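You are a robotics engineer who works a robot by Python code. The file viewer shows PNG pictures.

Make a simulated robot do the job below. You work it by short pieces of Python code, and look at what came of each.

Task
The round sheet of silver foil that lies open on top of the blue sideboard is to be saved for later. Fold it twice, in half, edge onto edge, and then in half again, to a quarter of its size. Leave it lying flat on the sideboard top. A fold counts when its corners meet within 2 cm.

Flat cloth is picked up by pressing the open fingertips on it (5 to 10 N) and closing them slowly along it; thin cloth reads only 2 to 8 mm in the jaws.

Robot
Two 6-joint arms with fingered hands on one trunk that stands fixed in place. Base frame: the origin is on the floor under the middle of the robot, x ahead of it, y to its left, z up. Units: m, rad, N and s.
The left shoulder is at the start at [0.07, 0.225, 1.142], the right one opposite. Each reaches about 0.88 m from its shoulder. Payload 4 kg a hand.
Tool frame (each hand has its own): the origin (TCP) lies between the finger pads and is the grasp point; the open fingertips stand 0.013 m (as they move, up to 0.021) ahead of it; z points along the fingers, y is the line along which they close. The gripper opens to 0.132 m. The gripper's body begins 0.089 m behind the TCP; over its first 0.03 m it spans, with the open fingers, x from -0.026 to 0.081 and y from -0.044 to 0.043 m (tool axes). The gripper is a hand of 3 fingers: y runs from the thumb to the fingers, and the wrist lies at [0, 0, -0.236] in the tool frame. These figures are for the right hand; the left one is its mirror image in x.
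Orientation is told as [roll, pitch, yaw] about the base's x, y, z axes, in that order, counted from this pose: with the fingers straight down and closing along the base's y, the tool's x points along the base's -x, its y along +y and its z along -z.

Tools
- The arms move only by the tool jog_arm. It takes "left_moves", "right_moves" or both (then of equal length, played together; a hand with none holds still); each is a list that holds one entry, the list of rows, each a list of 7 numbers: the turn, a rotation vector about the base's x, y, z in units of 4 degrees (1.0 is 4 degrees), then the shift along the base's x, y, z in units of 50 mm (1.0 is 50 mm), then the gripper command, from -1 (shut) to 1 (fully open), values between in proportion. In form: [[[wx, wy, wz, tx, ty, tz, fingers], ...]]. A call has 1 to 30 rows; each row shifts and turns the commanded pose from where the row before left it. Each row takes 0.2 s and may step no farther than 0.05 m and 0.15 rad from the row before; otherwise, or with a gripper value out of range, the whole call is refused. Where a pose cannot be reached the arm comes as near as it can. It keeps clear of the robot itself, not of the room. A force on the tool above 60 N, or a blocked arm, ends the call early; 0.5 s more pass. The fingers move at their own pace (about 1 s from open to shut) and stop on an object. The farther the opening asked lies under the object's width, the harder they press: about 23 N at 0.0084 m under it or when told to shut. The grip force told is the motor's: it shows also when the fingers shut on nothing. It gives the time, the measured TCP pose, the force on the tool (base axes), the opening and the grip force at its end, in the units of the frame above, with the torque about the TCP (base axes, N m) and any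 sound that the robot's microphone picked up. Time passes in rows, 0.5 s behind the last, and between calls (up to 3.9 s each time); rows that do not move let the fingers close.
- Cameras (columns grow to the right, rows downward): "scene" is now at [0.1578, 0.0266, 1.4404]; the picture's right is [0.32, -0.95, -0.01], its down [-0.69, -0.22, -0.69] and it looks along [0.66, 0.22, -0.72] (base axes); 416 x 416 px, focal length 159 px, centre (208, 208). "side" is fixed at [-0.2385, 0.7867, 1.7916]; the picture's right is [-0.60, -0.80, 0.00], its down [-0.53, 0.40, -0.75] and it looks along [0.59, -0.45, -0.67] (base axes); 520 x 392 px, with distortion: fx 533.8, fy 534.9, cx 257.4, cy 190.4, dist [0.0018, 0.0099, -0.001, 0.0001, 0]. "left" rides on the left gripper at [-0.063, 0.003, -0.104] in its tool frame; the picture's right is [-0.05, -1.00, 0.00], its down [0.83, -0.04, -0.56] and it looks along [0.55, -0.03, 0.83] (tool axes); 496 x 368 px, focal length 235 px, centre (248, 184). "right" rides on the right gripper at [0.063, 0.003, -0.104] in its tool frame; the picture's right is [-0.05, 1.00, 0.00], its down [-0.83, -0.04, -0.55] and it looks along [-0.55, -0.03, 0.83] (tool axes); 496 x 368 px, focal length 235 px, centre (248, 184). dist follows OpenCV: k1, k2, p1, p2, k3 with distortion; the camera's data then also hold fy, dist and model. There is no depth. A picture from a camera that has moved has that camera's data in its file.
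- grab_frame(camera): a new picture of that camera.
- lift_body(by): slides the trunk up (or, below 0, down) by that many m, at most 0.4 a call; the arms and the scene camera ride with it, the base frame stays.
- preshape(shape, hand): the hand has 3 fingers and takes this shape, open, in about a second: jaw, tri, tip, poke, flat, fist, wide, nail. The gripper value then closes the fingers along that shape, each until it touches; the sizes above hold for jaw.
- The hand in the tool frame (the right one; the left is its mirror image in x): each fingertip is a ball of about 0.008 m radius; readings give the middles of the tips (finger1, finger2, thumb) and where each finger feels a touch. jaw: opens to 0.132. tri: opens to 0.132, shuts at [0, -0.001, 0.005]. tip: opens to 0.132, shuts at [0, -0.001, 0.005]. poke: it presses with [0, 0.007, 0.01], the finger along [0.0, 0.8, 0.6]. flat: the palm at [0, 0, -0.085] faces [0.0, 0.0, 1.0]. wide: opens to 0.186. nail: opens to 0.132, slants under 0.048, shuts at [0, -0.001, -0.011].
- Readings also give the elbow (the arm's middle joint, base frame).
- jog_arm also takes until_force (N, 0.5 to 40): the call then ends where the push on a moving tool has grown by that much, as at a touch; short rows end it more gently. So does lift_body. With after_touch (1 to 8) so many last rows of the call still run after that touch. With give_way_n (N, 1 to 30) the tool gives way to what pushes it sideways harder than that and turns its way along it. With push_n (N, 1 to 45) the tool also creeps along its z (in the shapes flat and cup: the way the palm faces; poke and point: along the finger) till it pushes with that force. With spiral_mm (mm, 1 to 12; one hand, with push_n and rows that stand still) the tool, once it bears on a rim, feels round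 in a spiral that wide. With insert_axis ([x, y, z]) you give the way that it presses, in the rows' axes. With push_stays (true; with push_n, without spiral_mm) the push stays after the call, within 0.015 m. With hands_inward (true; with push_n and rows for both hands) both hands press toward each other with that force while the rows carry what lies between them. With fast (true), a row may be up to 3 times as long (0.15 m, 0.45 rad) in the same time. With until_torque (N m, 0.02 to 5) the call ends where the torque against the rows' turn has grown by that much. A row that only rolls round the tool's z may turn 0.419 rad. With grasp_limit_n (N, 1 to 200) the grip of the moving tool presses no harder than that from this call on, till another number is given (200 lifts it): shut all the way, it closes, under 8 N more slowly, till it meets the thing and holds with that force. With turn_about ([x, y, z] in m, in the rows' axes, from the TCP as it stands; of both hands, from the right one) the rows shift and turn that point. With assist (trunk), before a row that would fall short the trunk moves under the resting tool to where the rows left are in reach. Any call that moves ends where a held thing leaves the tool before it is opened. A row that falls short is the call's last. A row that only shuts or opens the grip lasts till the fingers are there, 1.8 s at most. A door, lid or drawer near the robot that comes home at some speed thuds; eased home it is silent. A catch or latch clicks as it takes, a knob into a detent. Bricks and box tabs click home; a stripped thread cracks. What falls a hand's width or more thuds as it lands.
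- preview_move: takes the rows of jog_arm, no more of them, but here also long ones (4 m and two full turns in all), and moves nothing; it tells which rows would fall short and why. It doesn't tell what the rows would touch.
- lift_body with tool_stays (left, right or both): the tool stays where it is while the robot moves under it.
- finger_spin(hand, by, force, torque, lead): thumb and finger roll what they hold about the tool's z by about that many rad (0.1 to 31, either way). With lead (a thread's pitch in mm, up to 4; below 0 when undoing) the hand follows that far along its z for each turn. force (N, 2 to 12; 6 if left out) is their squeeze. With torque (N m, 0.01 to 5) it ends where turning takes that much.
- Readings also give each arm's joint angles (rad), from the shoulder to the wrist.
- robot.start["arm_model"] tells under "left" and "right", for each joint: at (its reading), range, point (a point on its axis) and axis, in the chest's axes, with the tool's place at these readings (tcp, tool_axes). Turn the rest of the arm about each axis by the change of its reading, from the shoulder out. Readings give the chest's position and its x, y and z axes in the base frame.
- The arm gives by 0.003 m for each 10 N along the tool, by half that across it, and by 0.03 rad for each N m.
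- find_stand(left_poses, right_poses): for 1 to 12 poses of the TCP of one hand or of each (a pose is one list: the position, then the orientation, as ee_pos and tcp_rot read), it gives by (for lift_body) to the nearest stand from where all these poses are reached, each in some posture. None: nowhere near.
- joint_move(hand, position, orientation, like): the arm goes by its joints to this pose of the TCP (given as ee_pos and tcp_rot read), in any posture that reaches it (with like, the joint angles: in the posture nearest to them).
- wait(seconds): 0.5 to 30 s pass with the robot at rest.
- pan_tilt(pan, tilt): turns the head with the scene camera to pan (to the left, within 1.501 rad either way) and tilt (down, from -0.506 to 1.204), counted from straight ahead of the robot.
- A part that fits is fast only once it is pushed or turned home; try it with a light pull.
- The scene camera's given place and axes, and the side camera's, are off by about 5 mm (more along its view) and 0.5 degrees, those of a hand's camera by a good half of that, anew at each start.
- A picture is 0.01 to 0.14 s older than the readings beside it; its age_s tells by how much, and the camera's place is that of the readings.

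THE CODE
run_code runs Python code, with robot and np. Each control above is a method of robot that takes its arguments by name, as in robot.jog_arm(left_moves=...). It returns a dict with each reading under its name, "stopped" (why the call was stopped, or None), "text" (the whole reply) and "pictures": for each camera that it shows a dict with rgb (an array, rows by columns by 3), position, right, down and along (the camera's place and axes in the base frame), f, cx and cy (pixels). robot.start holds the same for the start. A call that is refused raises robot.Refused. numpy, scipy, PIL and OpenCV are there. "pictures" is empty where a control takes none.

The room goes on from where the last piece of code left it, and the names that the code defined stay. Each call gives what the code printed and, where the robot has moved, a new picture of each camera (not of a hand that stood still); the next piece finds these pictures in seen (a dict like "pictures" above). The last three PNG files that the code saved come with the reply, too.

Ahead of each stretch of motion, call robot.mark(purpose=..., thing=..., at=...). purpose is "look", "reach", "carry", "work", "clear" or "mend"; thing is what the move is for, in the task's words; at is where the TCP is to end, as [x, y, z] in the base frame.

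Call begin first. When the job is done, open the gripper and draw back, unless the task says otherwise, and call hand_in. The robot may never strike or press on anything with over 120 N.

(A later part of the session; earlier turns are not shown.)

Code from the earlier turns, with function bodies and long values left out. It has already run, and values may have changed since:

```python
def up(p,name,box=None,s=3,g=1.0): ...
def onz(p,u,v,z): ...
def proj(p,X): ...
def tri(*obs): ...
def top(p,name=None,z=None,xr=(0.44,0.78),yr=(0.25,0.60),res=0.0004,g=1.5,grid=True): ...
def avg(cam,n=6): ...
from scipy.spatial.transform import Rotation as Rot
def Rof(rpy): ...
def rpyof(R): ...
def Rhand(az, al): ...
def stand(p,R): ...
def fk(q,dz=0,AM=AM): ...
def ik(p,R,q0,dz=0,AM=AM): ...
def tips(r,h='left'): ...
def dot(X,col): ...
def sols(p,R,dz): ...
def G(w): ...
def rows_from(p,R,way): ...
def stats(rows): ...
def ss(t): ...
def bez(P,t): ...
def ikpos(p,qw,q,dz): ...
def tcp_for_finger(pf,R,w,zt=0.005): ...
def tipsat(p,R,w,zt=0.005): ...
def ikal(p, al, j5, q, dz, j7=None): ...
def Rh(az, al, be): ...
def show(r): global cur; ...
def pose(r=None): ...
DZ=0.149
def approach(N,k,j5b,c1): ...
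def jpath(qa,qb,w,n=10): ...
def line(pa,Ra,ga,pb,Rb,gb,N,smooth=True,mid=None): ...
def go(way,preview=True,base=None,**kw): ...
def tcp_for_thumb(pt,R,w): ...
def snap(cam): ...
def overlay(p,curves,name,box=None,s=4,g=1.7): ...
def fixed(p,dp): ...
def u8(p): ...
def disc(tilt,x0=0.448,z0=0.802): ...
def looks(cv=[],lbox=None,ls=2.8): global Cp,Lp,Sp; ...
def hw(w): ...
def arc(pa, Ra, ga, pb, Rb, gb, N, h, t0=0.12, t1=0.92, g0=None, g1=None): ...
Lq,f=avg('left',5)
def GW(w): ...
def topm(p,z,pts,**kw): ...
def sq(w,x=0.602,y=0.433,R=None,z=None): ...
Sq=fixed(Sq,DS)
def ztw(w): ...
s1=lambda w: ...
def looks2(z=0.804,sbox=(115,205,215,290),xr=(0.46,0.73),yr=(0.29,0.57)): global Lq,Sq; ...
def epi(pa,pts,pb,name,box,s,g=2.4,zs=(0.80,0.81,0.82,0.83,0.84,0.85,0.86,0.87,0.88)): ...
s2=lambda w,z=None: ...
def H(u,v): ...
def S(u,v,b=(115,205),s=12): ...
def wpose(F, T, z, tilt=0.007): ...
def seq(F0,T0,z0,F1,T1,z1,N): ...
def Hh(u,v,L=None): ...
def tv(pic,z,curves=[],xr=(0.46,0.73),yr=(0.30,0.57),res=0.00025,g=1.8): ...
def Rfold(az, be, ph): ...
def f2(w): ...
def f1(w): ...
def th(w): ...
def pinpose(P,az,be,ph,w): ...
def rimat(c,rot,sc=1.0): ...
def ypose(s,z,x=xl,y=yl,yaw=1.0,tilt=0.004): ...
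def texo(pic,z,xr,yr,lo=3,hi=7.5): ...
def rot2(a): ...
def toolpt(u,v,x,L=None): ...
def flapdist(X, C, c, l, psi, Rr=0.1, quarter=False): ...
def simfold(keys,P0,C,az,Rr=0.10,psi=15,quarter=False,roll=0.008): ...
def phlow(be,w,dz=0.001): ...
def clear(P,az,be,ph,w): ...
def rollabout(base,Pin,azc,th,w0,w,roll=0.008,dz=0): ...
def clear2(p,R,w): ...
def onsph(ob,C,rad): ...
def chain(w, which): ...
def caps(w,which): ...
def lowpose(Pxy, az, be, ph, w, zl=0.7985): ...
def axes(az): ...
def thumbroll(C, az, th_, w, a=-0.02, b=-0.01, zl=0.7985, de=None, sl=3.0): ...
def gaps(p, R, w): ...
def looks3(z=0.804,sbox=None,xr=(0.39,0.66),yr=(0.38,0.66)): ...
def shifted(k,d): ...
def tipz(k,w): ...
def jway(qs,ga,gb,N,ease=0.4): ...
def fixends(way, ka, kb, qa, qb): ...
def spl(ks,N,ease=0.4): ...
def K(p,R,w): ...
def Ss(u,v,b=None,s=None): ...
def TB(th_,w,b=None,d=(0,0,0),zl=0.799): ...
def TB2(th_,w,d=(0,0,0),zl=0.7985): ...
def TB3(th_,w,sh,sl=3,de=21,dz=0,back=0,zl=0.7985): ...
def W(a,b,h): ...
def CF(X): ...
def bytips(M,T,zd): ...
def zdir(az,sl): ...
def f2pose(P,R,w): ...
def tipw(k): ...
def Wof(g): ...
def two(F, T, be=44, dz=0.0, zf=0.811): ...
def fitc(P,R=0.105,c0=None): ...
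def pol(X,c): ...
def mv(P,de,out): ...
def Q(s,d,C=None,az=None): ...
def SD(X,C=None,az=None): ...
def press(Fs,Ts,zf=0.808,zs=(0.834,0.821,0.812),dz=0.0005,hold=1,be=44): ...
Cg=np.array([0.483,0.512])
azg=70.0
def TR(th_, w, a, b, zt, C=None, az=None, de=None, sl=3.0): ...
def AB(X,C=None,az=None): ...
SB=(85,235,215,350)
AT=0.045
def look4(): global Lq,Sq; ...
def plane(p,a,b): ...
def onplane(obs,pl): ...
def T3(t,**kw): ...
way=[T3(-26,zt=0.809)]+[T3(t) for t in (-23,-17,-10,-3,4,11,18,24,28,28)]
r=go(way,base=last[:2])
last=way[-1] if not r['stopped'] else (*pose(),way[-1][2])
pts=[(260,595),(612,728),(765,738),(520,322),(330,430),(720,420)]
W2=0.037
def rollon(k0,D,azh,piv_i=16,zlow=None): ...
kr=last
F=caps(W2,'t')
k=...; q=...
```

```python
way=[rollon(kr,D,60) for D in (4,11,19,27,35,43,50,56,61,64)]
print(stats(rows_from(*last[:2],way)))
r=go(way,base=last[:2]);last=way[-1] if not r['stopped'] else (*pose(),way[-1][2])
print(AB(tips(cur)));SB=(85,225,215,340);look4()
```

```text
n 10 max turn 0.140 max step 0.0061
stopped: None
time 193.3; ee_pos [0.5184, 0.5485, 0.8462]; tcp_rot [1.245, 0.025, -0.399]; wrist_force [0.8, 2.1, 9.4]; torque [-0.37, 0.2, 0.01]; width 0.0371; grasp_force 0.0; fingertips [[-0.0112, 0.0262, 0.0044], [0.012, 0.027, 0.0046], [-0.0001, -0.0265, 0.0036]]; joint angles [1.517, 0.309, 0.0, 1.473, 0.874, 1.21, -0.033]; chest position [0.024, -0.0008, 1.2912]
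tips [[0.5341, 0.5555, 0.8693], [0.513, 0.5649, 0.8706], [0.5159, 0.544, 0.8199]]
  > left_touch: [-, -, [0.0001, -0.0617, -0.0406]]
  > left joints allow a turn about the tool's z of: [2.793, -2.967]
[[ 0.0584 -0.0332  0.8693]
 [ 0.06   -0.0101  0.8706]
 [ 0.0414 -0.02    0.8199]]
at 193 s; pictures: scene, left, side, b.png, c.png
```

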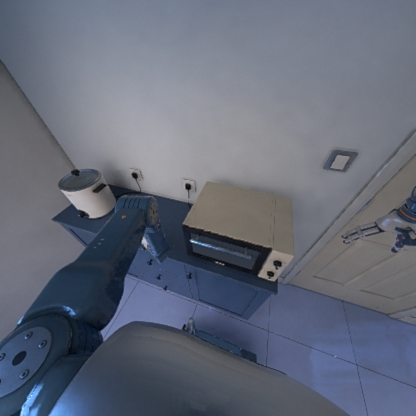

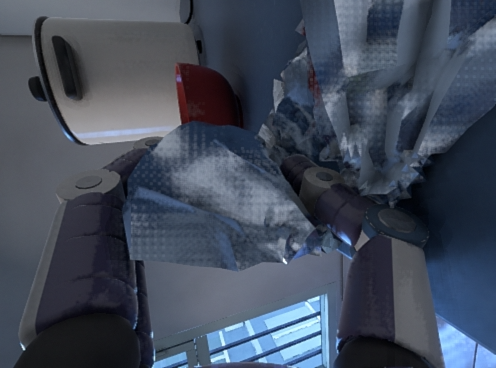

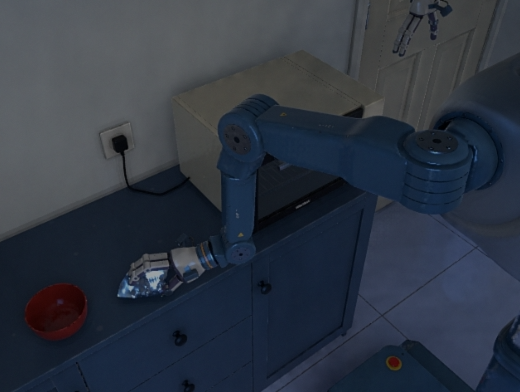

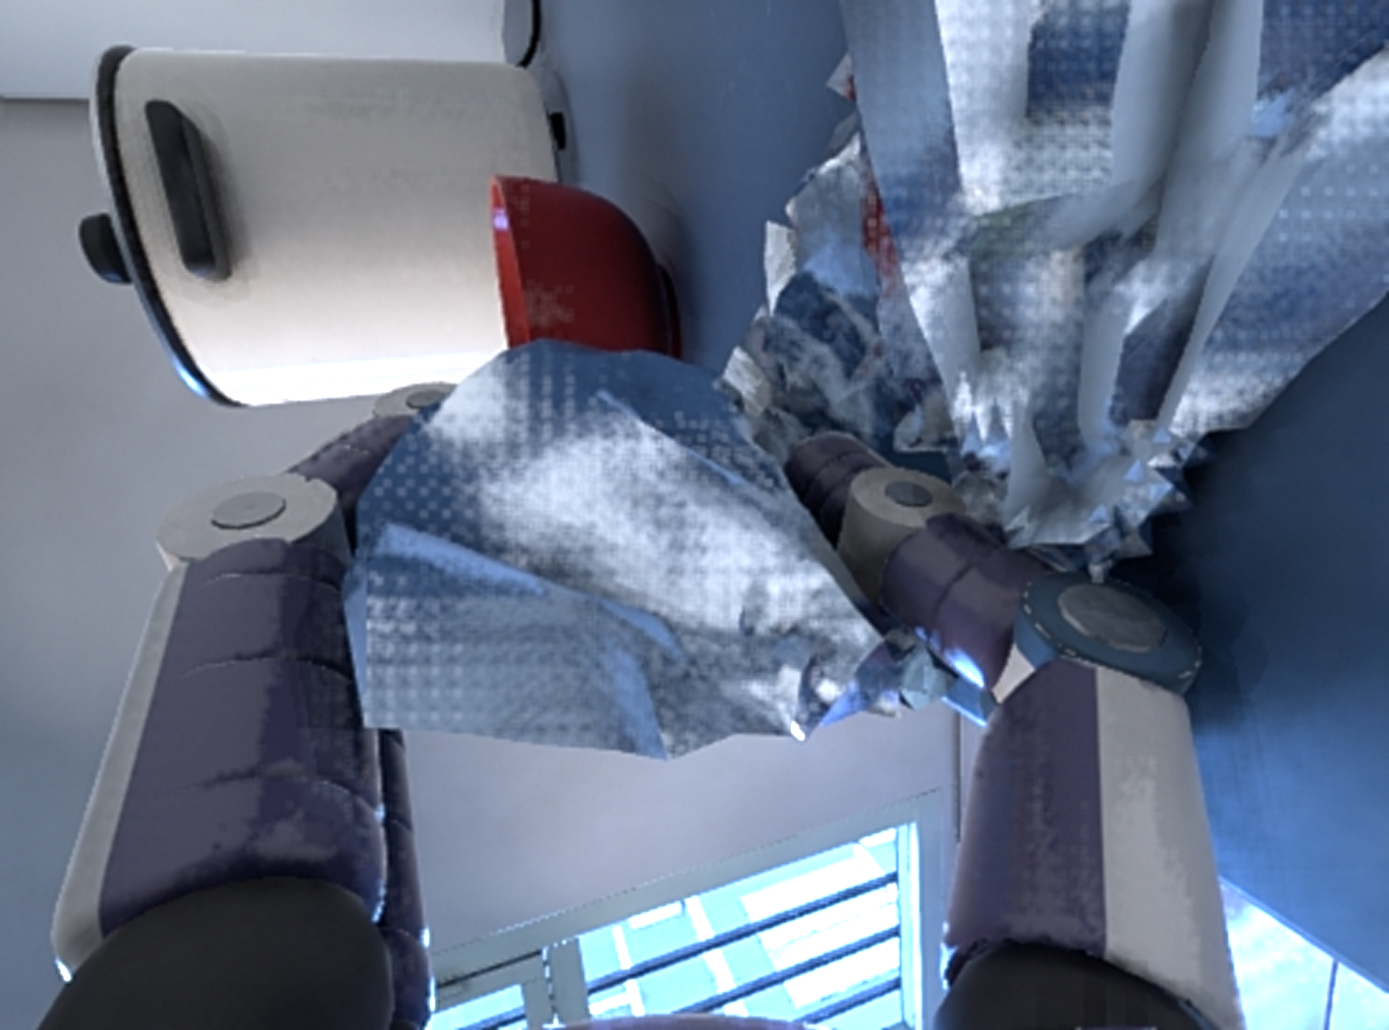

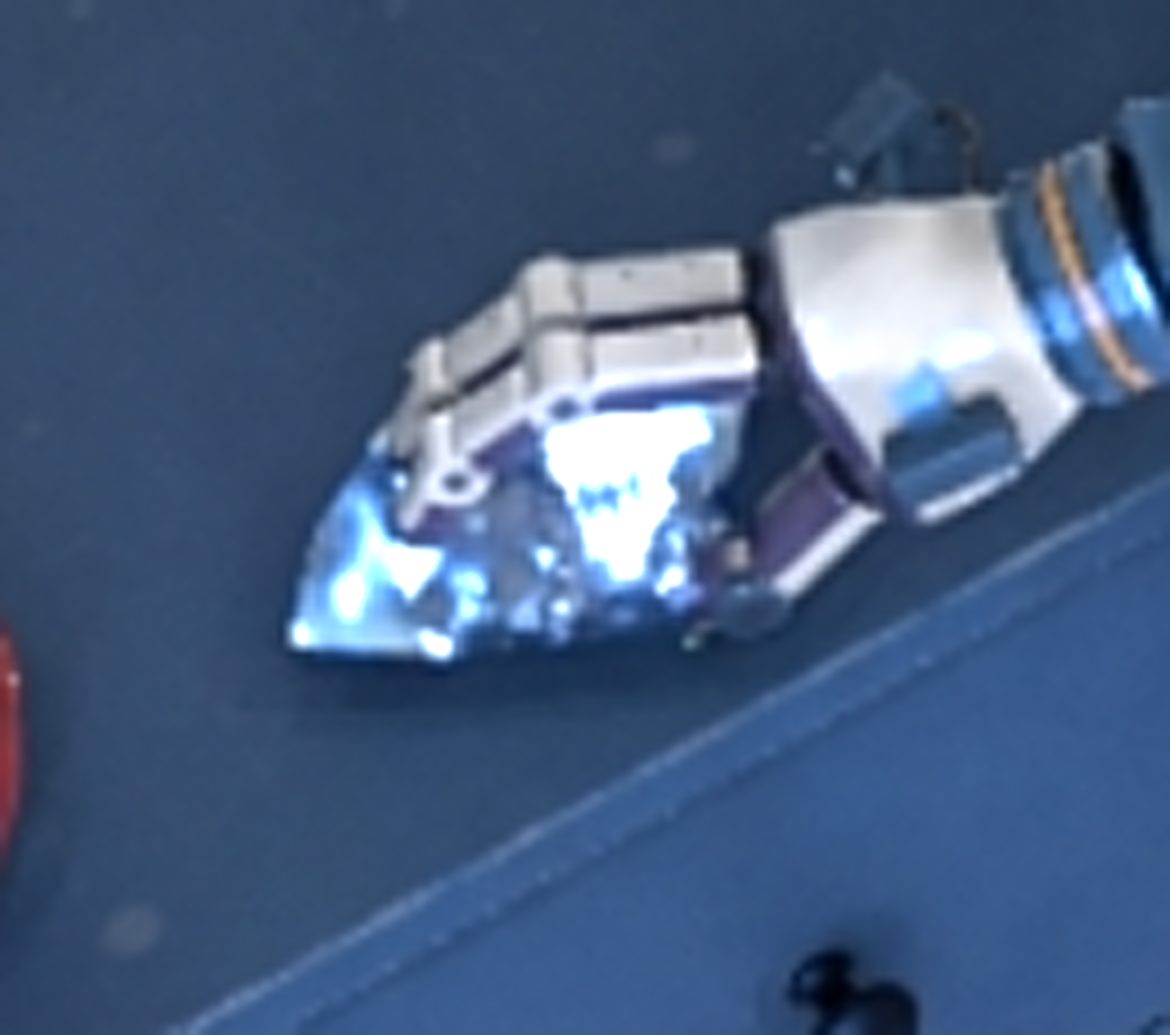

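```python
for nm,a,b in [('far end',(365,727),(750,385)),('kink',(667,757),(728,515)),('k2',(800,738),(712,590)),('k3',(900,712),(690,642)),('rimC',(545,340),(385,435))]:
    X,e=tri(Hh(*a),Ss(*b));print(nm,np.round(e,4),AB(X))
pts=[(365,727),(667,757),(800,738),(545,340),(350,570),(720,380)]
epi(Lq,[Hh(*p)[1:] for p in pts],Sq,'a.png',SB,9,zs=(0.82,0.83,0.84,0.85,0.86,0.87,0.88,0.89,0.90))
for p in [(290,645),(440,660),(560,645),(690,645)]: print(p,[AB(onz(*Ss(*p),z))[0,:2].tolist() for z in (0.81,0.82,0.83)])
for p in [(1385,295),(1250,425),(1205,455),(1150,555)]: print(p,[AB(onz(*Hh(*p),z))[0,:2].tolist() for z in (0.805,0.815,0.825)])
print(AB(Lq['position']))
Sc,_=avg('scene',6);up(Sc,'d.png',box=(110,205,180,275),s=12,g=1.6)
```

```text
far end [0.011 0.011] [[-0.0155 -0.0276  0.8894]]
kink [0.0064 0.0064] [[-0.0046 -0.0039  0.8634]]
k2 [0.0038 0.0038] [[8.000e-04 3.200e-03 8.424e-01]]
k3 [0.0004 0.0004] [[0.0056 0.0049 0.8237]]
rimC [0.0003 0.0003] [[ 0.067  -0.044   0.8688]]
(290, 645) [[0.1012, -0.0343], [0.1003, -0.0262], [0.0994, -0.018]]
(440, 660) [[0.0658, -0.0186], [0.0653, -0.0106], [0.0648, -0.0026]]
(560, 645) [[0.0365, -0.0143], [0.0363, -0.0063], [0.036, 0.0016]]
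(690, 645) [[0.0053, -0.0046], [0.0054, 0.0032], [0.0055, 0.0111]]
(1385, 295) [[-0.0185, -0.0671], [-0.0233, -0.0688], [-0.0281, -0.0704]]
(1250, 425) [[-0.0132, -0.0525], [-0.0187, -0.0561], [-0.0242, -0.0597]]
(1205, 455) [[-0.0103, -0.0476], [-0.0162, -0.0518], [-0.0221, -0.056]]
(1150, 555) [[-0.0094, -0.0332], [-0.0153, -0.0393], [-0.0213, -0.0454]]
[[-0.0554 -0.0799  0.8818]]
at 193 s; pictures: a.png, d.png
```

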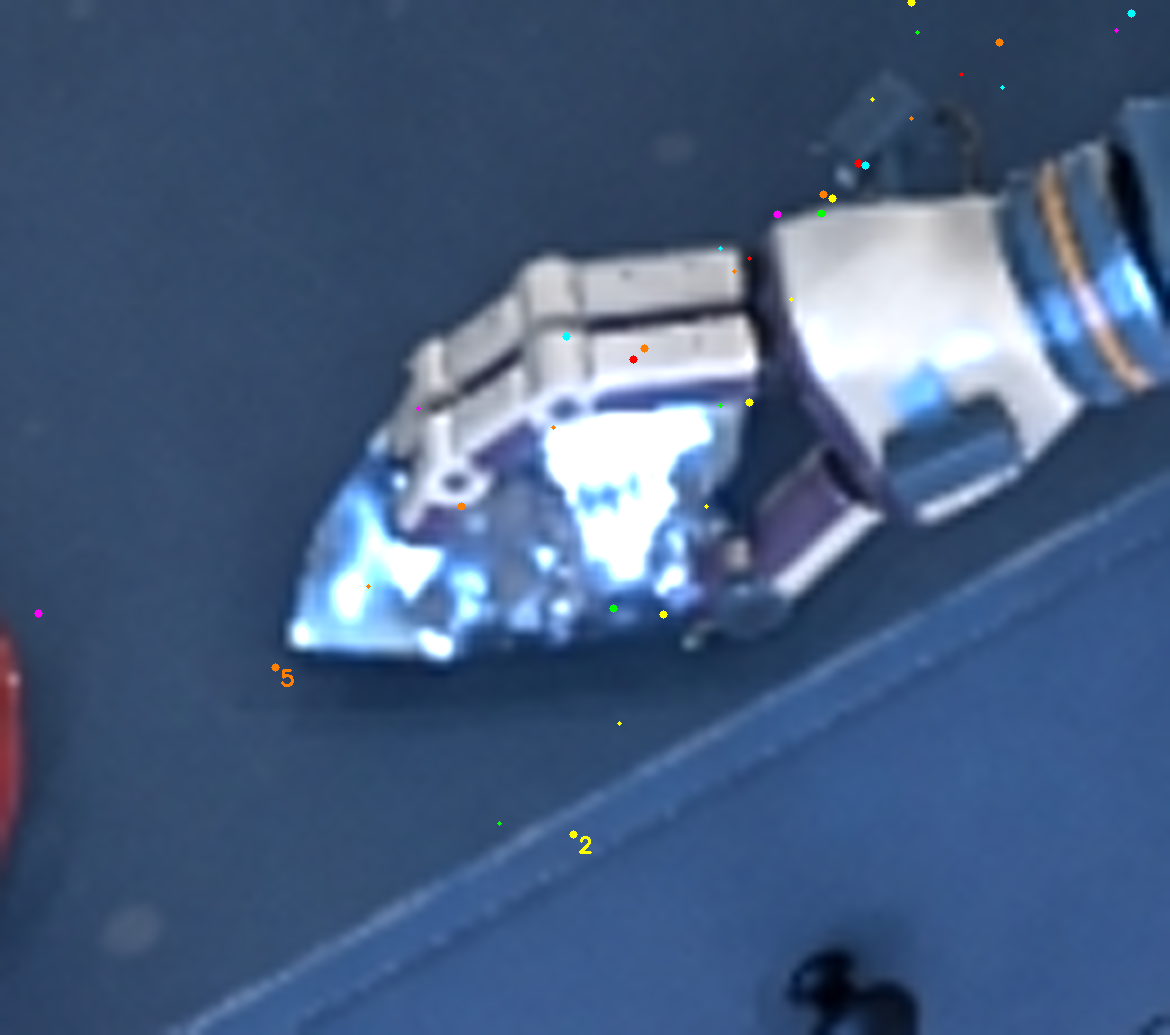

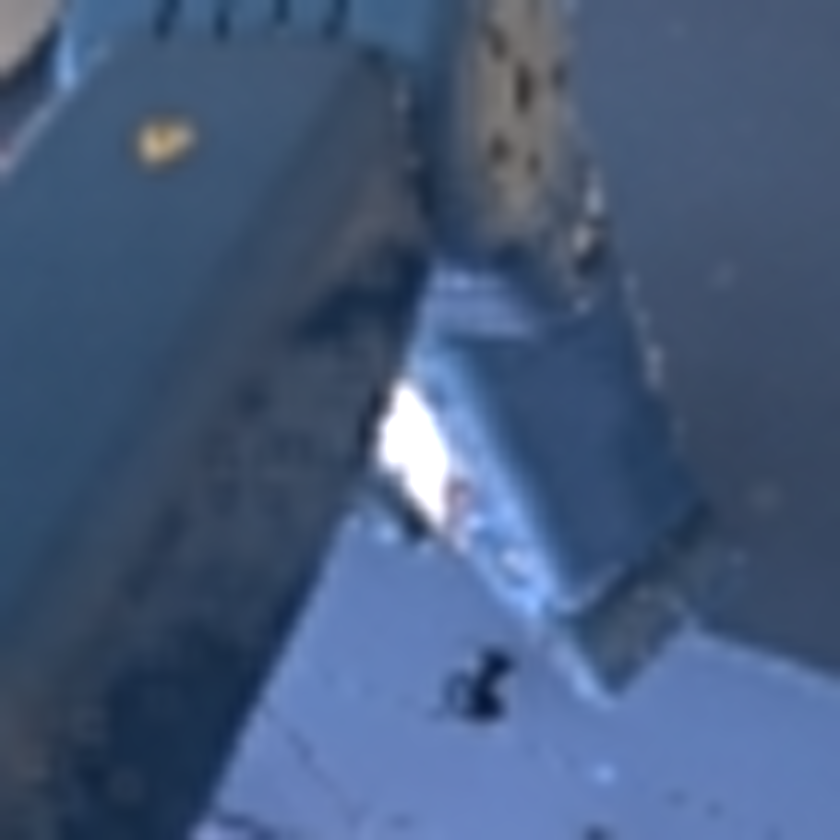

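```python
E=[]
for nm,p,zs in [('far',(365,727),(0.887,0.889,0.891,0.893)),('kink',(667,757),(0.862,0.866,0.87)),('k2',(800,738),(0.842,0.846,0.85)),('k3',(900,712),(0.824,0.828)),('rimA',(350,570),(0.89,0.893,0.896)),('rimB',(385,525),(0.885,0.888,0.891))]:
    print(nm,[(AB(onz(*Hh(*p),z))[0].tolist(),((proj(Sq,onz(*Hh(*p),z))[0]-SB[:2]+.5)*9).round().tolist()) for z in zs])
```

```text
far [([-0.0383, -0.0629, 0.887], [787.0, 234.0]), ([-0.0317, -0.0564, 0.889], [765.0, 253.0]), ([-0.0251, -0.0498, 0.891], [743.0, 273.0]), ([-0.0185, -0.0433, 0.893], [720.0, 293.0])]
kink [([0.014, 0.0107, 0.862], [640.0, 571.0]), ([-0.0001, -0.0076, 0.866], [683.0, 490.0]), ([-0.0141, -0.0259, 0.87], [725.0, 410.0])]
k2 [([0.0065, 0.005, 0.842], [677.0, 597.0]), ([0.0002, -0.0035, 0.846], [694.0, 554.0]), ([-0.006, -0.012, 0.85], [711.0, 511.0])]
k3 [([0.0057, 0.0045, 0.824], [688.0, 640.0]), ([0.0015, -0.0014, 0.828], [699.0, 607.0])]
rimA [([-0.022, -0.0585, 0.89], [725.0, 253.0]), ([-0.0098, -0.0507, 0.893], [680.0, 279.0]), ([0.0024, -0.0429, 0.896], [634.0, 305.0])]
rimB [([-0.0373, -0.0696, 0.885], [780.0, 221.0]), ([-0.0204, -0.06, 0.888], [718.0, 255.0]), ([-0.0034, -0.0504, 0.891], [655.0, 291.0])]
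at 193 s; pictures: none, as the robot has not moved
```

```python
def WA(a,b,z): c,l=axes(azg);return np.r_[Cg,z]+a*c+b*l
def kt(M,T,az,sl): return bytips(WA(*M),WA(*T),zdir(az,sl))
p,R=pose()
far=WA(-0.025,-0.05,0.891);print('far end in tool',(R.T@(far-p)).round(3),'z axis',R[:,2].round(2),np.degrees(np.arctan2(R[1,2],R[0,2])),np.degrees(np.arcsin(-R[2,2])))
ks=[last,kt((0.063,-0.010,0.877),(0.040,-0.026,0.826),62,20),kt((0.064,0.006,0.880),(0.030,-0.052,0.843),56,22),kt((0.062,0.016,0.878),(0.014,-0.082,0.843),52,24)]
way=spl(ks,10,ease=0.3)
q=np.array(cur['left_joint angles'])
def report(way,step=1):
    q=np.array(cur['left_joint angles'])
    for k in way[::step]:
        w=Wof(k[2]);q,e=ik(k[0],k[1],q,DZ);ch=chain(w,'t');
        print(round(w,3),AB(tipw(k)).round(3).tolist(),'kn',AB(k[0]+k[1]@ch[2,:3]).round(3)[0].tolist(),'palm',AB(k[0]+k[1]@[-0.015,0.03,-0.089]).round(3)[0].tolist(),q.round(2),round(e,4),gaps(k[0],k[1],w))
report([last]+way);print(stats(rows_from(*last[:2],way)))
```

```text
far end in tool [-0.032  0.021 -0.081] z axis [ 0.36  0.88 -0.32] 67.62283467274344 18.660706021515267
0.037 [[0.059, -0.033, 0.865], [0.06, -0.009, 0.865], [0.042, -0.019, 0.814]] kn [-0.011, -0.017, 0.808] palm [-0.029, -0.033, 0.898] [ 1.5   0.3   0.    1.46  0.88  1.22 -0.02] 0.0 ([0.057, 0.058, 0.006, 0.027, 0.034, 0.045], 0.056)
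0.038 [[0.06, -0.03, 0.87], [0.061, -0.006, 0.868], [0.041, -0.021, 0.817]] kn [-0.012, -0.019, 0.813] palm [-0.028, -0.027, 0.904] [1.53 0.33 0.   1.5  0.82 1.22 0.08] 0.0 ([0.062, 0.061, 0.011, 0.035, 0.045, 0.053], 0.064)
0.039 [[0.061, -0.026, 0.875], [0.062, -0.003, 0.871], [0.04, -0.023, 0.821]] kn [-0.014, -0.022, 0.819] palm [-0.026, -0.02, 0.911] [1.56 0.36 0.   1.56 0.75 1.22 0.21] 0.0 ([0.068, 0.063, 0.017, 0.038, 0.057, 0.062], 0.073)
0.041 [[0.062, -0.022, 0.88], [0.063, 0.001, 0.873], [0.039, -0.026, 0.826]] kn [-0.015, -0.024, 0.825] palm [-0.024, -0.012, 0.917] [1.59 0.39 0.   1.6  0.67 1.22 0.34] 0.0 ([0.073, 0.066, 0.024, 0.042, 0.07, 0.07], 0.084)
0.044 [[0.065, -0.017, 0.885], [0.065, 0.005, 0.875], [0.038, -0.028, 0.83]] kn [-0.016, -0.027, 0.832] palm [-0.021, -0.003, 0.922] [1.61 0.43 0.   1.64 0.6  1.23 0.48] 0.0 ([0.078, 0.068, 0.031, 0.045, 0.083, 0.077], 0.095)
0.048 [[0.067, -0.011, 0.889], [0.066, 0.009, 0.876], [0.037, -0.032, 0.833]] kn [-0.016, -0.031, 0.839] palm [-0.019, 0.005, 0.926] [1.63 0.46 0.   1.67 0.53 1.24 0.63] 0.0 ([0.081, 0.069, 0.037, 0.049, 0.095, 0.083], 0.104)
0.052 [[0.068, -0.006, 0.891], [0.066, 0.012, 0.876], [0.036, -0.038, 0.837]] kn [-0.018, -0.036, 0.845] palm [-0.017, 0.011, 0.927] [1.64 0.48 0.   1.69 0.48 1.25 0.77] 0.0 ([0.083, 0.068, 0.043, 0.051, 0.105, 0.087], 0.11)
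0.056 [[0.068, -0.003, 0.891], [0.065, 0.014, 0.874], [0.033, -0.044, 0.84]] kn [-0.02, -0.042, 0.851] palm [-0.018, 0.015, 0.927] [1.65 0.49 0.   1.7  0.45 1.25 0.9 ] 0.0 ([0.083, 0.066, 0.049, 0.054, 0.114, 0.089], 0.113)
0.06 [[0.066, -0.001, 0.889], [0.062, 0.013, 0.871], [0.029, -0.052, 0.843]] kn [-0.023, -0.049, 0.857] palm [-0.02, 0.016, 0.926] [1.65 0.49 0.   1.71 0.44 1.25 1.03] 0.0 ([0.082, 0.063, 0.054, 0.057, 0.122, 0.09], 0.113)
0.08 [[0.066, 0.005, 0.89], [0.061, 0.018, 0.87], [0.021, -0.067, 0.843]] kn [-0.03, -0.058, 0.862] palm [-0.023, 0.015, 0.924] [1.65 0.48 0.   1.71 0.44 1.25 1.15] 0.0 ([0.082, 0.062, 0.058, 0.06, 0.127, 0.089], 0.109)
0.098 [[0.065, 0.011, 0.888], [0.059, 0.021, 0.868], [0.013, -0.082, 0.843]] kn [-0.035, -0.065, 0.866] palm [-0.027, 0.014, 0.921] [1.65 0.46 0.   1.72 0.44 1.25 1.25] 0.0 ([0.081, 0.06, 0.062, 0.062, 0.132, 0.089], 0.106)
n 10 max turn 0.137 max step 0.0067
at 193 s; pictures: none, as the robot has not moved
```

```python
ks=[last,kt((0.061,-0.010,0.877),(0.039,-0.026,0.826),63,18),kt((0.062,0.004,0.879),(0.029,-0.050,0.842),57,18),kt((0.060,0.013,0.877),(0.012,-0.081,0.844),52,19)]
way=spl(ks,10,ease=0.3);print(stats(rows_from(*last[:2],way)));report(way[-1:])
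robot.mark(purpose='work',thing='second fold of the silver foil (thumb onto the lower quarter)',at=[round(float(x),3) for x in way[-1][0]])
r=go(way,base=last[:2]);last=way[-1] if not r['stopped'] else (*pose(),way[-1][2])
print(AB(tips(cur)));look4()
```

```text
n 10 max turn 0.138 max step 0.0065
0.094 [[0.062, 0.008, 0.888], [0.058, 0.018, 0.866], [0.011, -0.081, 0.844]] kn [-0.038, -0.063, 0.863] palm [-0.031, 0.017, 0.915] [1.6  0.45 0.   1.7  0.4  1.34 1.3 ] 0.0 ([0.08, 0.059, 0.058, 0.056, 0.127, 0.081], 0.115)
stopped: None
time 195.8; ee_pos [0.524, 0.53, 0.8635]; tcp_rot [0.722, -1.098, 0.081]; wrist_force [0.0, 0.3, -0.6]; torque [-0.04, -0.04, -0.01]; width 0.0903; grasp_force 0.1; fingertips [[-0.0121, 0.0551, 0.005], [0.0113, 0.0545, 0.0047], [0.0003, -0.0551, 0.005]]; joint angles [1.602, 0.452, 0.0, 1.698, 0.396, 1.332, 1.288]; chest position [0.0258, -0.0, 1.2899]
tips [[0.4969, 0.5726, 0.8891], [0.4865, 0.5711, 0.8682], [0.5626, 0.495, 0.8449]]
  > left joints allow a turn about the tool's z of: [4.189, -1.745]
[[ 0.0617  0.0077  0.8891]
 [ 0.0567  0.0169  0.8682]
 [ 0.0112 -0.0806  0.8449]]
at 196 s; pictures: scene, left, side, b.png, c.png
```

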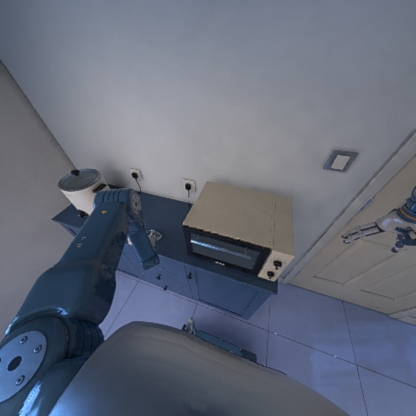

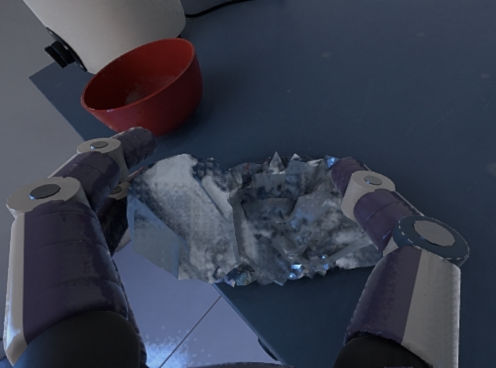

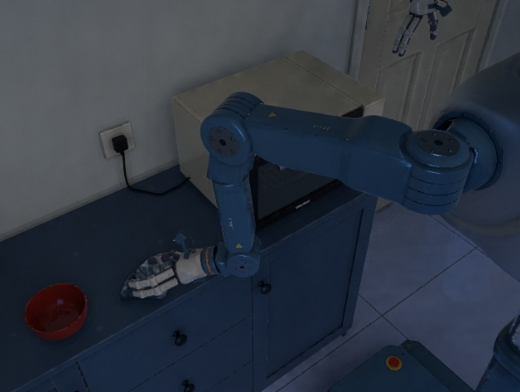

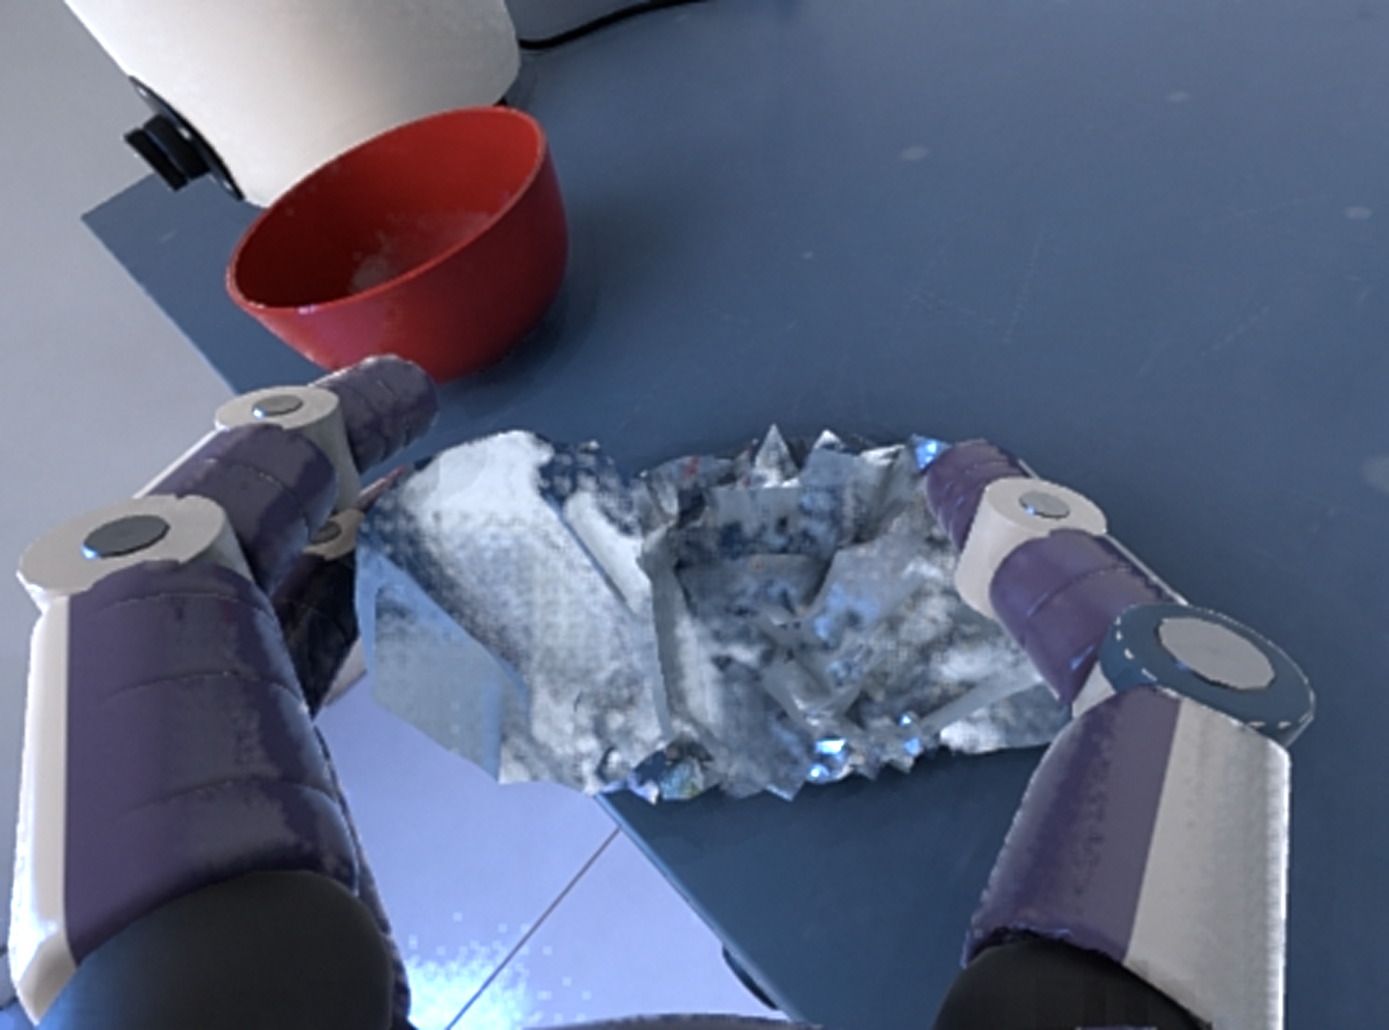

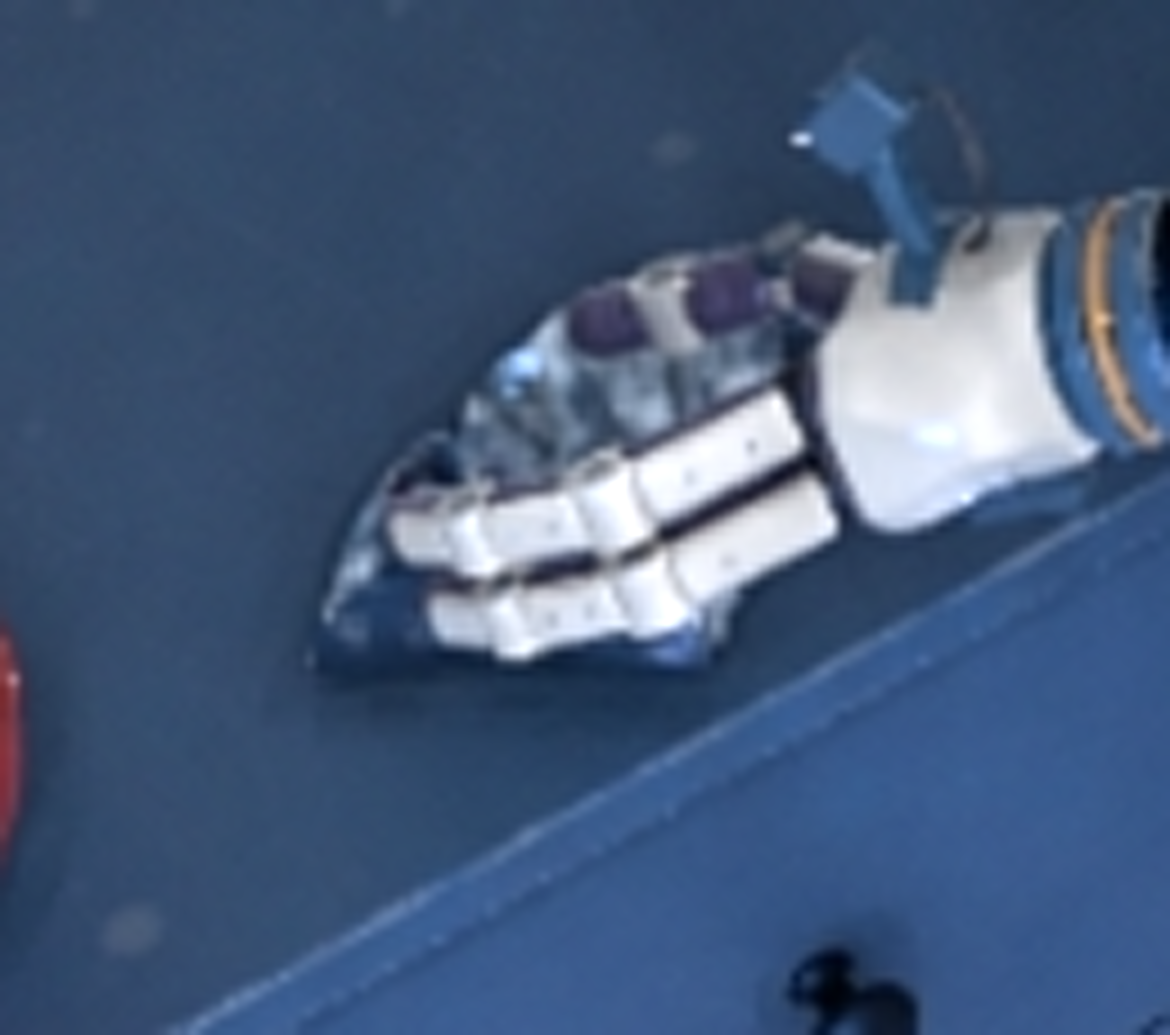

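```python
print('cam',AB(Lq['position']))
for p in [(1060,742),(960,752),(910,772),(870,777),(790,800),(740,797),(700,790)]: print(p,[AB(onz(*Hh(*p),z))[0,:2].tolist() for z in (0.805,0.812,0.82)])
for nm,p,zs in [('k3',(655,802),(0.815,0.822,0.83)),('k2',(600,795),(0.835,0.843,0.85)),('kink',(497,782),(0.86,0.866,0.872)),('far',(372,700),(0.89,0.896,0.902)),('rimA',(357,555),(0.89,0.896,0.902)),('rimC',(520,431),(0.865,0.875,0.885)),('163',(597,442),(0.84,0.85,0.86))]:
    print(nm,[(AB(onz(*Hh(*p),z))[0].tolist(),((proj(Sq,onz(*Hh(*p),z))[0]-SB[:2]+.5)*9).round().tolist()) for z in zs])
for p in [(315,665),(350,675),(480,665),(700,668),(725,630),(740,597)]: print(p,[AB(onz(*Ss(*p),z))[0,:2].tolist() for z in (0.81,0.82,0.83,0.85)])
for nm,a,b in [('hl',(930,450),(520,365)),('pk',(775,425),(440,437)),('u',(828,432),(468,400))]:
    X,e=tri(Hh(*a),Ss(*b));print(nm,np.round(e,4),AB(X))
up(Lq,'a.png',box=(110,140,400,300),s=4.6,g=2.0)
```

```text
cam [[-0.0486 -0.022   0.956 ]]
(1060, 742) [[-0.029, -0.0734], [-0.0299, -0.071], [-0.0309, -0.0683]]
(960, 752) [[-0.0208, -0.0555], [-0.0221, -0.054], [-0.0236, -0.0522]]
(910, 772) [[-0.0191, -0.0444], [-0.0204, -0.0433], [-0.022, -0.0421]]
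(870, 777) [[-0.0158, -0.0367], [-0.0173, -0.036], [-0.0191, -0.0352]]
(790, 800) [[-0.0114, -0.0195], [-0.0131, -0.0196], [-0.0151, -0.0197]]
(740, 797) [[-0.0055, -0.0102], [-0.0075, -0.0108], [-0.0098, -0.0114]]
(700, 790) [[0.0003, -0.003], [-0.002, -0.0038], [-0.0046, -0.0048]]
k3 [([-0.0003, 0.0054, 0.815], [717.0, 659.0]), ([-0.0027, 0.004, 0.822], [722.0, 635.0]), ([-0.0054, 0.0025, 0.83], [729.0, 608.0])]
k2 [([-0.0007, 0.0104, 0.835], [713.0, 625.0]), ([-0.0039, 0.0082, 0.843], [721.0, 594.0]), ([-0.0067, 0.0064, 0.85], [727.0, 568.0])]
kink [([-0.0004, 0.018, 0.86], [705.0, 585.0]), ([-0.0034, 0.0155, 0.866], [712.0, 559.0]), ([-0.0064, 0.013, 0.872], [720.0, 532.0])]
far [([0.0026, 0.0178, 0.89], [677.0, 509.0]), ([-0.0021, 0.0142, 0.896], [691.0, 476.0]), ([-0.0067, 0.0106, 0.902], [705.0, 444.0])]
rimA [([0.0271, 0.0168, 0.89], [573.0, 530.0]), ([0.0202, 0.0132, 0.896], [596.0, 496.0]), ([0.0133, 0.0097, 0.902], [620.0, 461.0])]
rimC [([0.0654, -0.0083, 0.865], [412.0, 554.0]), ([0.0529, -0.0098, 0.875], [458.0, 510.0]), ([0.0403, -0.0113, 0.885], [503.0, 467.0])]
163 [([0.0781, -0.0213, 0.84], [370.0, 589.0]), ([0.0672, -0.0213, 0.85], [408.0, 553.0]), ([0.0563, -0.0214, 0.86], [447.0, 516.0])]
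(315, 665) [[0.0959, -0.0263], [0.095, -0.0182], [0.0942, -0.0101], [0.0926, 0.006]]
(350, 675) [[0.0879, -0.0206], [0.0871, -0.0126], [0.0864, -0.0046], [0.085, 0.0115]]
(480, 665) [[0.0565, -0.0141], [0.0561, -0.0061], [0.0557, 0.0018], [0.0548, 0.0177]]
(700, 668) [[0.0041, 0.0031], [0.0042, 0.0109], [0.0043, 0.0187], [0.0046, 0.0342]]
(725, 630) [[-0.0039, -0.0066], [-0.0037, 0.0012], [-0.0035, 0.0091], [-0.0031, 0.0248]]
(740, 597) [[-0.0093, -0.0157], [-0.009, -0.0077], [-0.0088, 0.0002], [-0.0082, 0.0161]]
hl [0.0012 0.0012] [[ 0.0322 -0.0883  0.8311]]
pk [0.0018 0.0018] [[ 0.0544 -0.0613  0.8408]]
u [0.0026 0.0026] [[ 0.0457 -0.0707  0.8403]]
at 196 s; pictures: a.png
```

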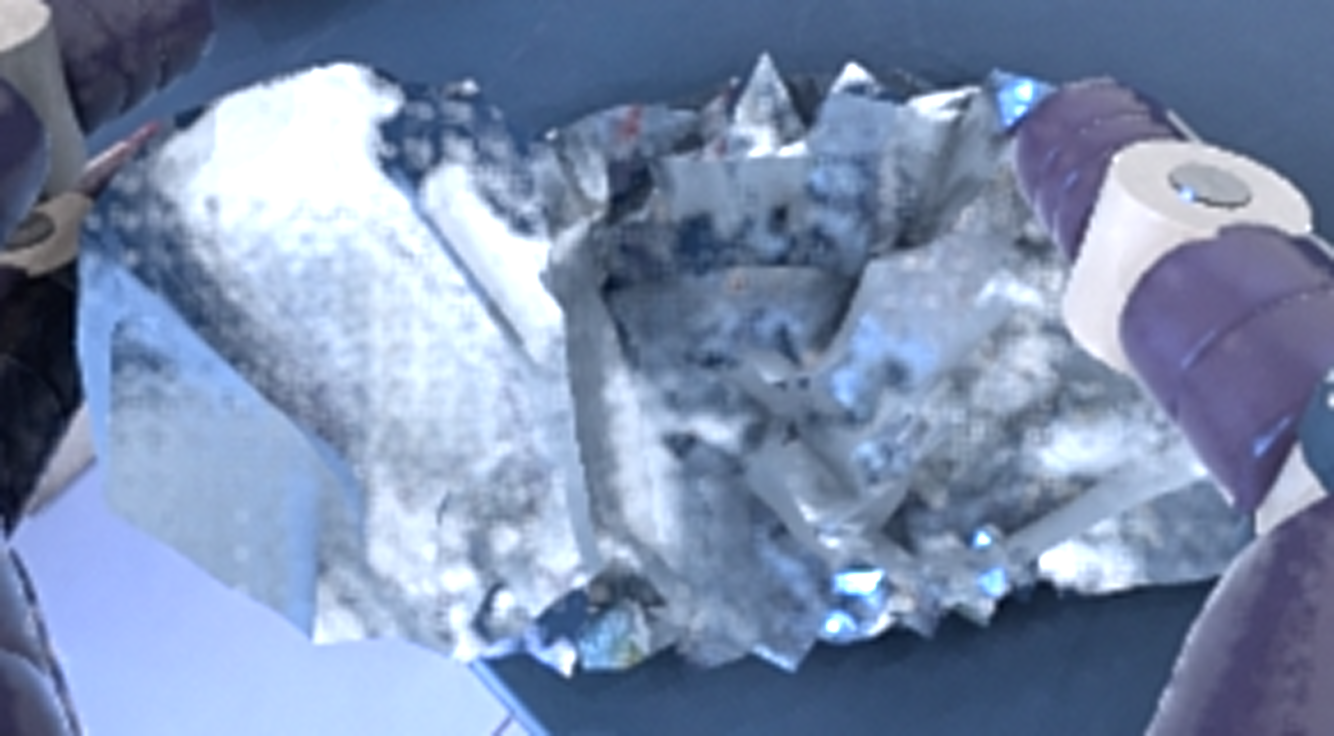

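```python
Oh=WA(-0.004,-0.007,0)[:2];azh=51.5
def WH(a,b,z): c,l=axes(azh);return np.r_[Oh,z]+a*c+b*l
def HH(X): return AB(X,Oh,azh)
def by1(F,T,az,sl,fi=None):
    fi=fi or f1;F=WH(*F);T=WH(*T);d=F-T;L=np.linalg.norm(d);w=np.sqrt(L*L-0.012**2)-0.017
    u=fi(w)-th(w);u/=np.linalg.norm(u);e=d/L
    def fr(u,z): z=z-u*(z@u);z/=np.linalg.norm(z);return np.c_[np.cross(u,z),u,z]
    R=fr(e,zdir(az,sl))@fr(u,np.array([0,0,1.])).T
    return T-R@th(w),R,GW(w)
def report(way,step=1):
    q=np.array(cur['left_joint angles'])
    for k in way[::step]:
        w=Wof(k[2]);q,e=ik(k[0],k[1],q,DZ);ch=chain(w,'t')
        print(round(w,3),HH(tipw(k)).round(3).tolist(),'kn',HH(k[0]+k[1]@ch[2,:3]).round(3)[0].tolist(),'palm',HH(k[0]+k[1]@[-0.015,0.0,-0.089]).round(3)[0].tolist(),'cam',HH(k[0]+k[1]@[-0.063,0,-0.104]).round(3)[0].tolist(),q.round(2),round(e,4),gaps(k[0],k[1],w))
TP=(0.022,-0.072)
report([last,by1((0.054,0.041,0.878),(*TP,0.83),52,22),by1((0.050,0.040,0.866),(*TP,0.809),52,24),by1((0.050,0.015,0.872),(*TP,0.809),52,24),by1((0.050,-0.019,0.872),(*TP,0.809),52,26),by1((0.050,-0.048,0.862),(*TP,0.809),52,28),by1((0.050,-0.058,0.852),(*TP,0.809),52,30)])
```

```text
0.094 [[0.058, 0.035, 0.888], [0.051, 0.043, 0.866], [0.038, -0.065, 0.844]] kn [-0.014, -0.064, 0.863] palm [-0.037, -0.014, 0.906] cam [-0.037, -0.029, 0.954] [1.6  0.45 0.   1.7  0.4  1.34 1.3 ] 0.0 ([0.08, 0.059, 0.058, 0.056, 0.127, 0.081], 0.115)
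0.109 [[0.054, 0.041, 0.878], [0.045, 0.05, 0.857], [0.022, -0.072, 0.83]] kn [-0.027, -0.065, 0.854] palm [-0.044, -0.011, 0.901] cam [-0.04, -0.027, 0.948] [1.62 0.49 0.   1.73 0.32 1.29 1.27] 0.0 ([0.07, 0.05, 0.05, 0.051, 0.12, 0.085], 0.124)
0.111 [[0.05, 0.04, 0.866], [0.041, 0.05, 0.846], [0.022, -0.072, 0.809]] kn [-0.028, -0.068, 0.833] palm [-0.046, -0.018, 0.884] cam [-0.042, -0.038, 0.93] [1.56 0.41 0.   1.67 0.45 1.25 1.22] 0.0 ([0.058, 0.038, 0.03, 0.033, 0.1, 0.067], 0.108)
0.093 [[0.05, 0.015, 0.872], [0.042, 0.028, 0.854], [0.022, -0.072, 0.809]] kn [-0.029, -0.073, 0.831] palm [-0.046, -0.033, 0.886] cam [-0.044, -0.059, 0.929] [1.57 0.37 0.   1.65 0.52 1.24 1.07] 0.0 ([0.064, 0.046, 0.028, 0.032, 0.096, 0.064], 0.092)
0.069 [[0.05, -0.019, 0.872], [0.042, -0.002, 0.857], [0.022, -0.072, 0.809]] kn [-0.03, -0.081, 0.824] palm [-0.046, -0.054, 0.886] cam [-0.045, -0.088, 0.923] [1.58 0.32 0.   1.62 0.59 1.2  0.82] 0.0 ([0.064, 0.049, 0.022, 0.03, 0.085, 0.062], 0.071)
0.046 [[0.05, -0.048, 0.862], [0.044, -0.028, 0.851], [0.022, -0.072, 0.809]] kn [-0.03, -0.083, 0.818] palm [-0.045, -0.068, 0.883] cam [-0.046, -0.109, 0.913] [1.6  0.31 0.   1.61 0.59 1.13 0.58] 0.0 ([0.055, 0.043, 0.016, 0.03, 0.074, 0.064], 0.061)
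0.035 [[0.05, -0.058, 0.852], [0.044, -0.037, 0.842], [0.022, -0.072, 0.809]] kn [-0.03, -0.083, 0.818] palm [-0.041, -0.072, 0.884] cam [-0.042, -0.114, 0.912] [1.64 0.34 0.   1.62 0.57 1.03 0.49] 0.0 ([0.045, 0.035, 0.017, 0.035, 0.073, 0.071], 0.06)
at 196 s; pictures: none, as the robot has not moved
```

```python
way=[by1((0.056,0.040,0.884),(0.030,-0.069,0.841),52,21),by1((0.053,0.042,0.877),(0.023,-0.072,0.832),52,22),by1((0.051,0.042,0.871),(*TP,0.820),52,23),by1((0.050,0.041,0.868),(*TP,0.812),52,24)]+[by1((0.050,0.040,0.867),(*TP,0.8085),52,24)]*3
print(stats(rows_from(*last[:2],way)))
r=go(way,base=last[:2]);last=way[-1] if not r['stopped'] else (*pose(),way[-1][2])
print(HH(tips(cur)));look4()
```

```text
n 7 max turn 0.057 max step 0.0093
stopped: None
time 197.9; ee_pos [0.5161, 0.5213, 0.837]; tcp_rot [0.744, -0.976, 0.059]; wrist_force [0.3, -0.5, 0.2]; torque [-0.03, 0.0, -0.04]; width 0.1105; grasp_force 0.2; fingertips [[-0.0118, 0.0625, 0.0052], [0.0122, 0.0643, 0.0048], [0.0006, -0.065, 0.0034]]; joint angles [1.567, 0.41, 0.0, 1.667, 0.463, 1.244, 1.206]; chest position [0.0258, -0.0002, 1.2899]
tips [[0.4879, 0.5692, 0.8683], [0.4732, 0.5694, 0.8493], [0.5569, 0.4781, 0.8104]]
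  > left_mean force: [0.0, 0.34, 0.27]
  > left_touch: [-, -, [0.0044, -0.0726, 0.0127]]
  > left joints allow a turn about the tool's z of: [4.189, -1.745]
[[ 0.0494  0.0397  0.8683]
 [ 0.0404  0.0513  0.8493]
 [ 0.0211 -0.071   0.8104]]
at 198 s; pictures: scene, left, side, b.png, c.png
```

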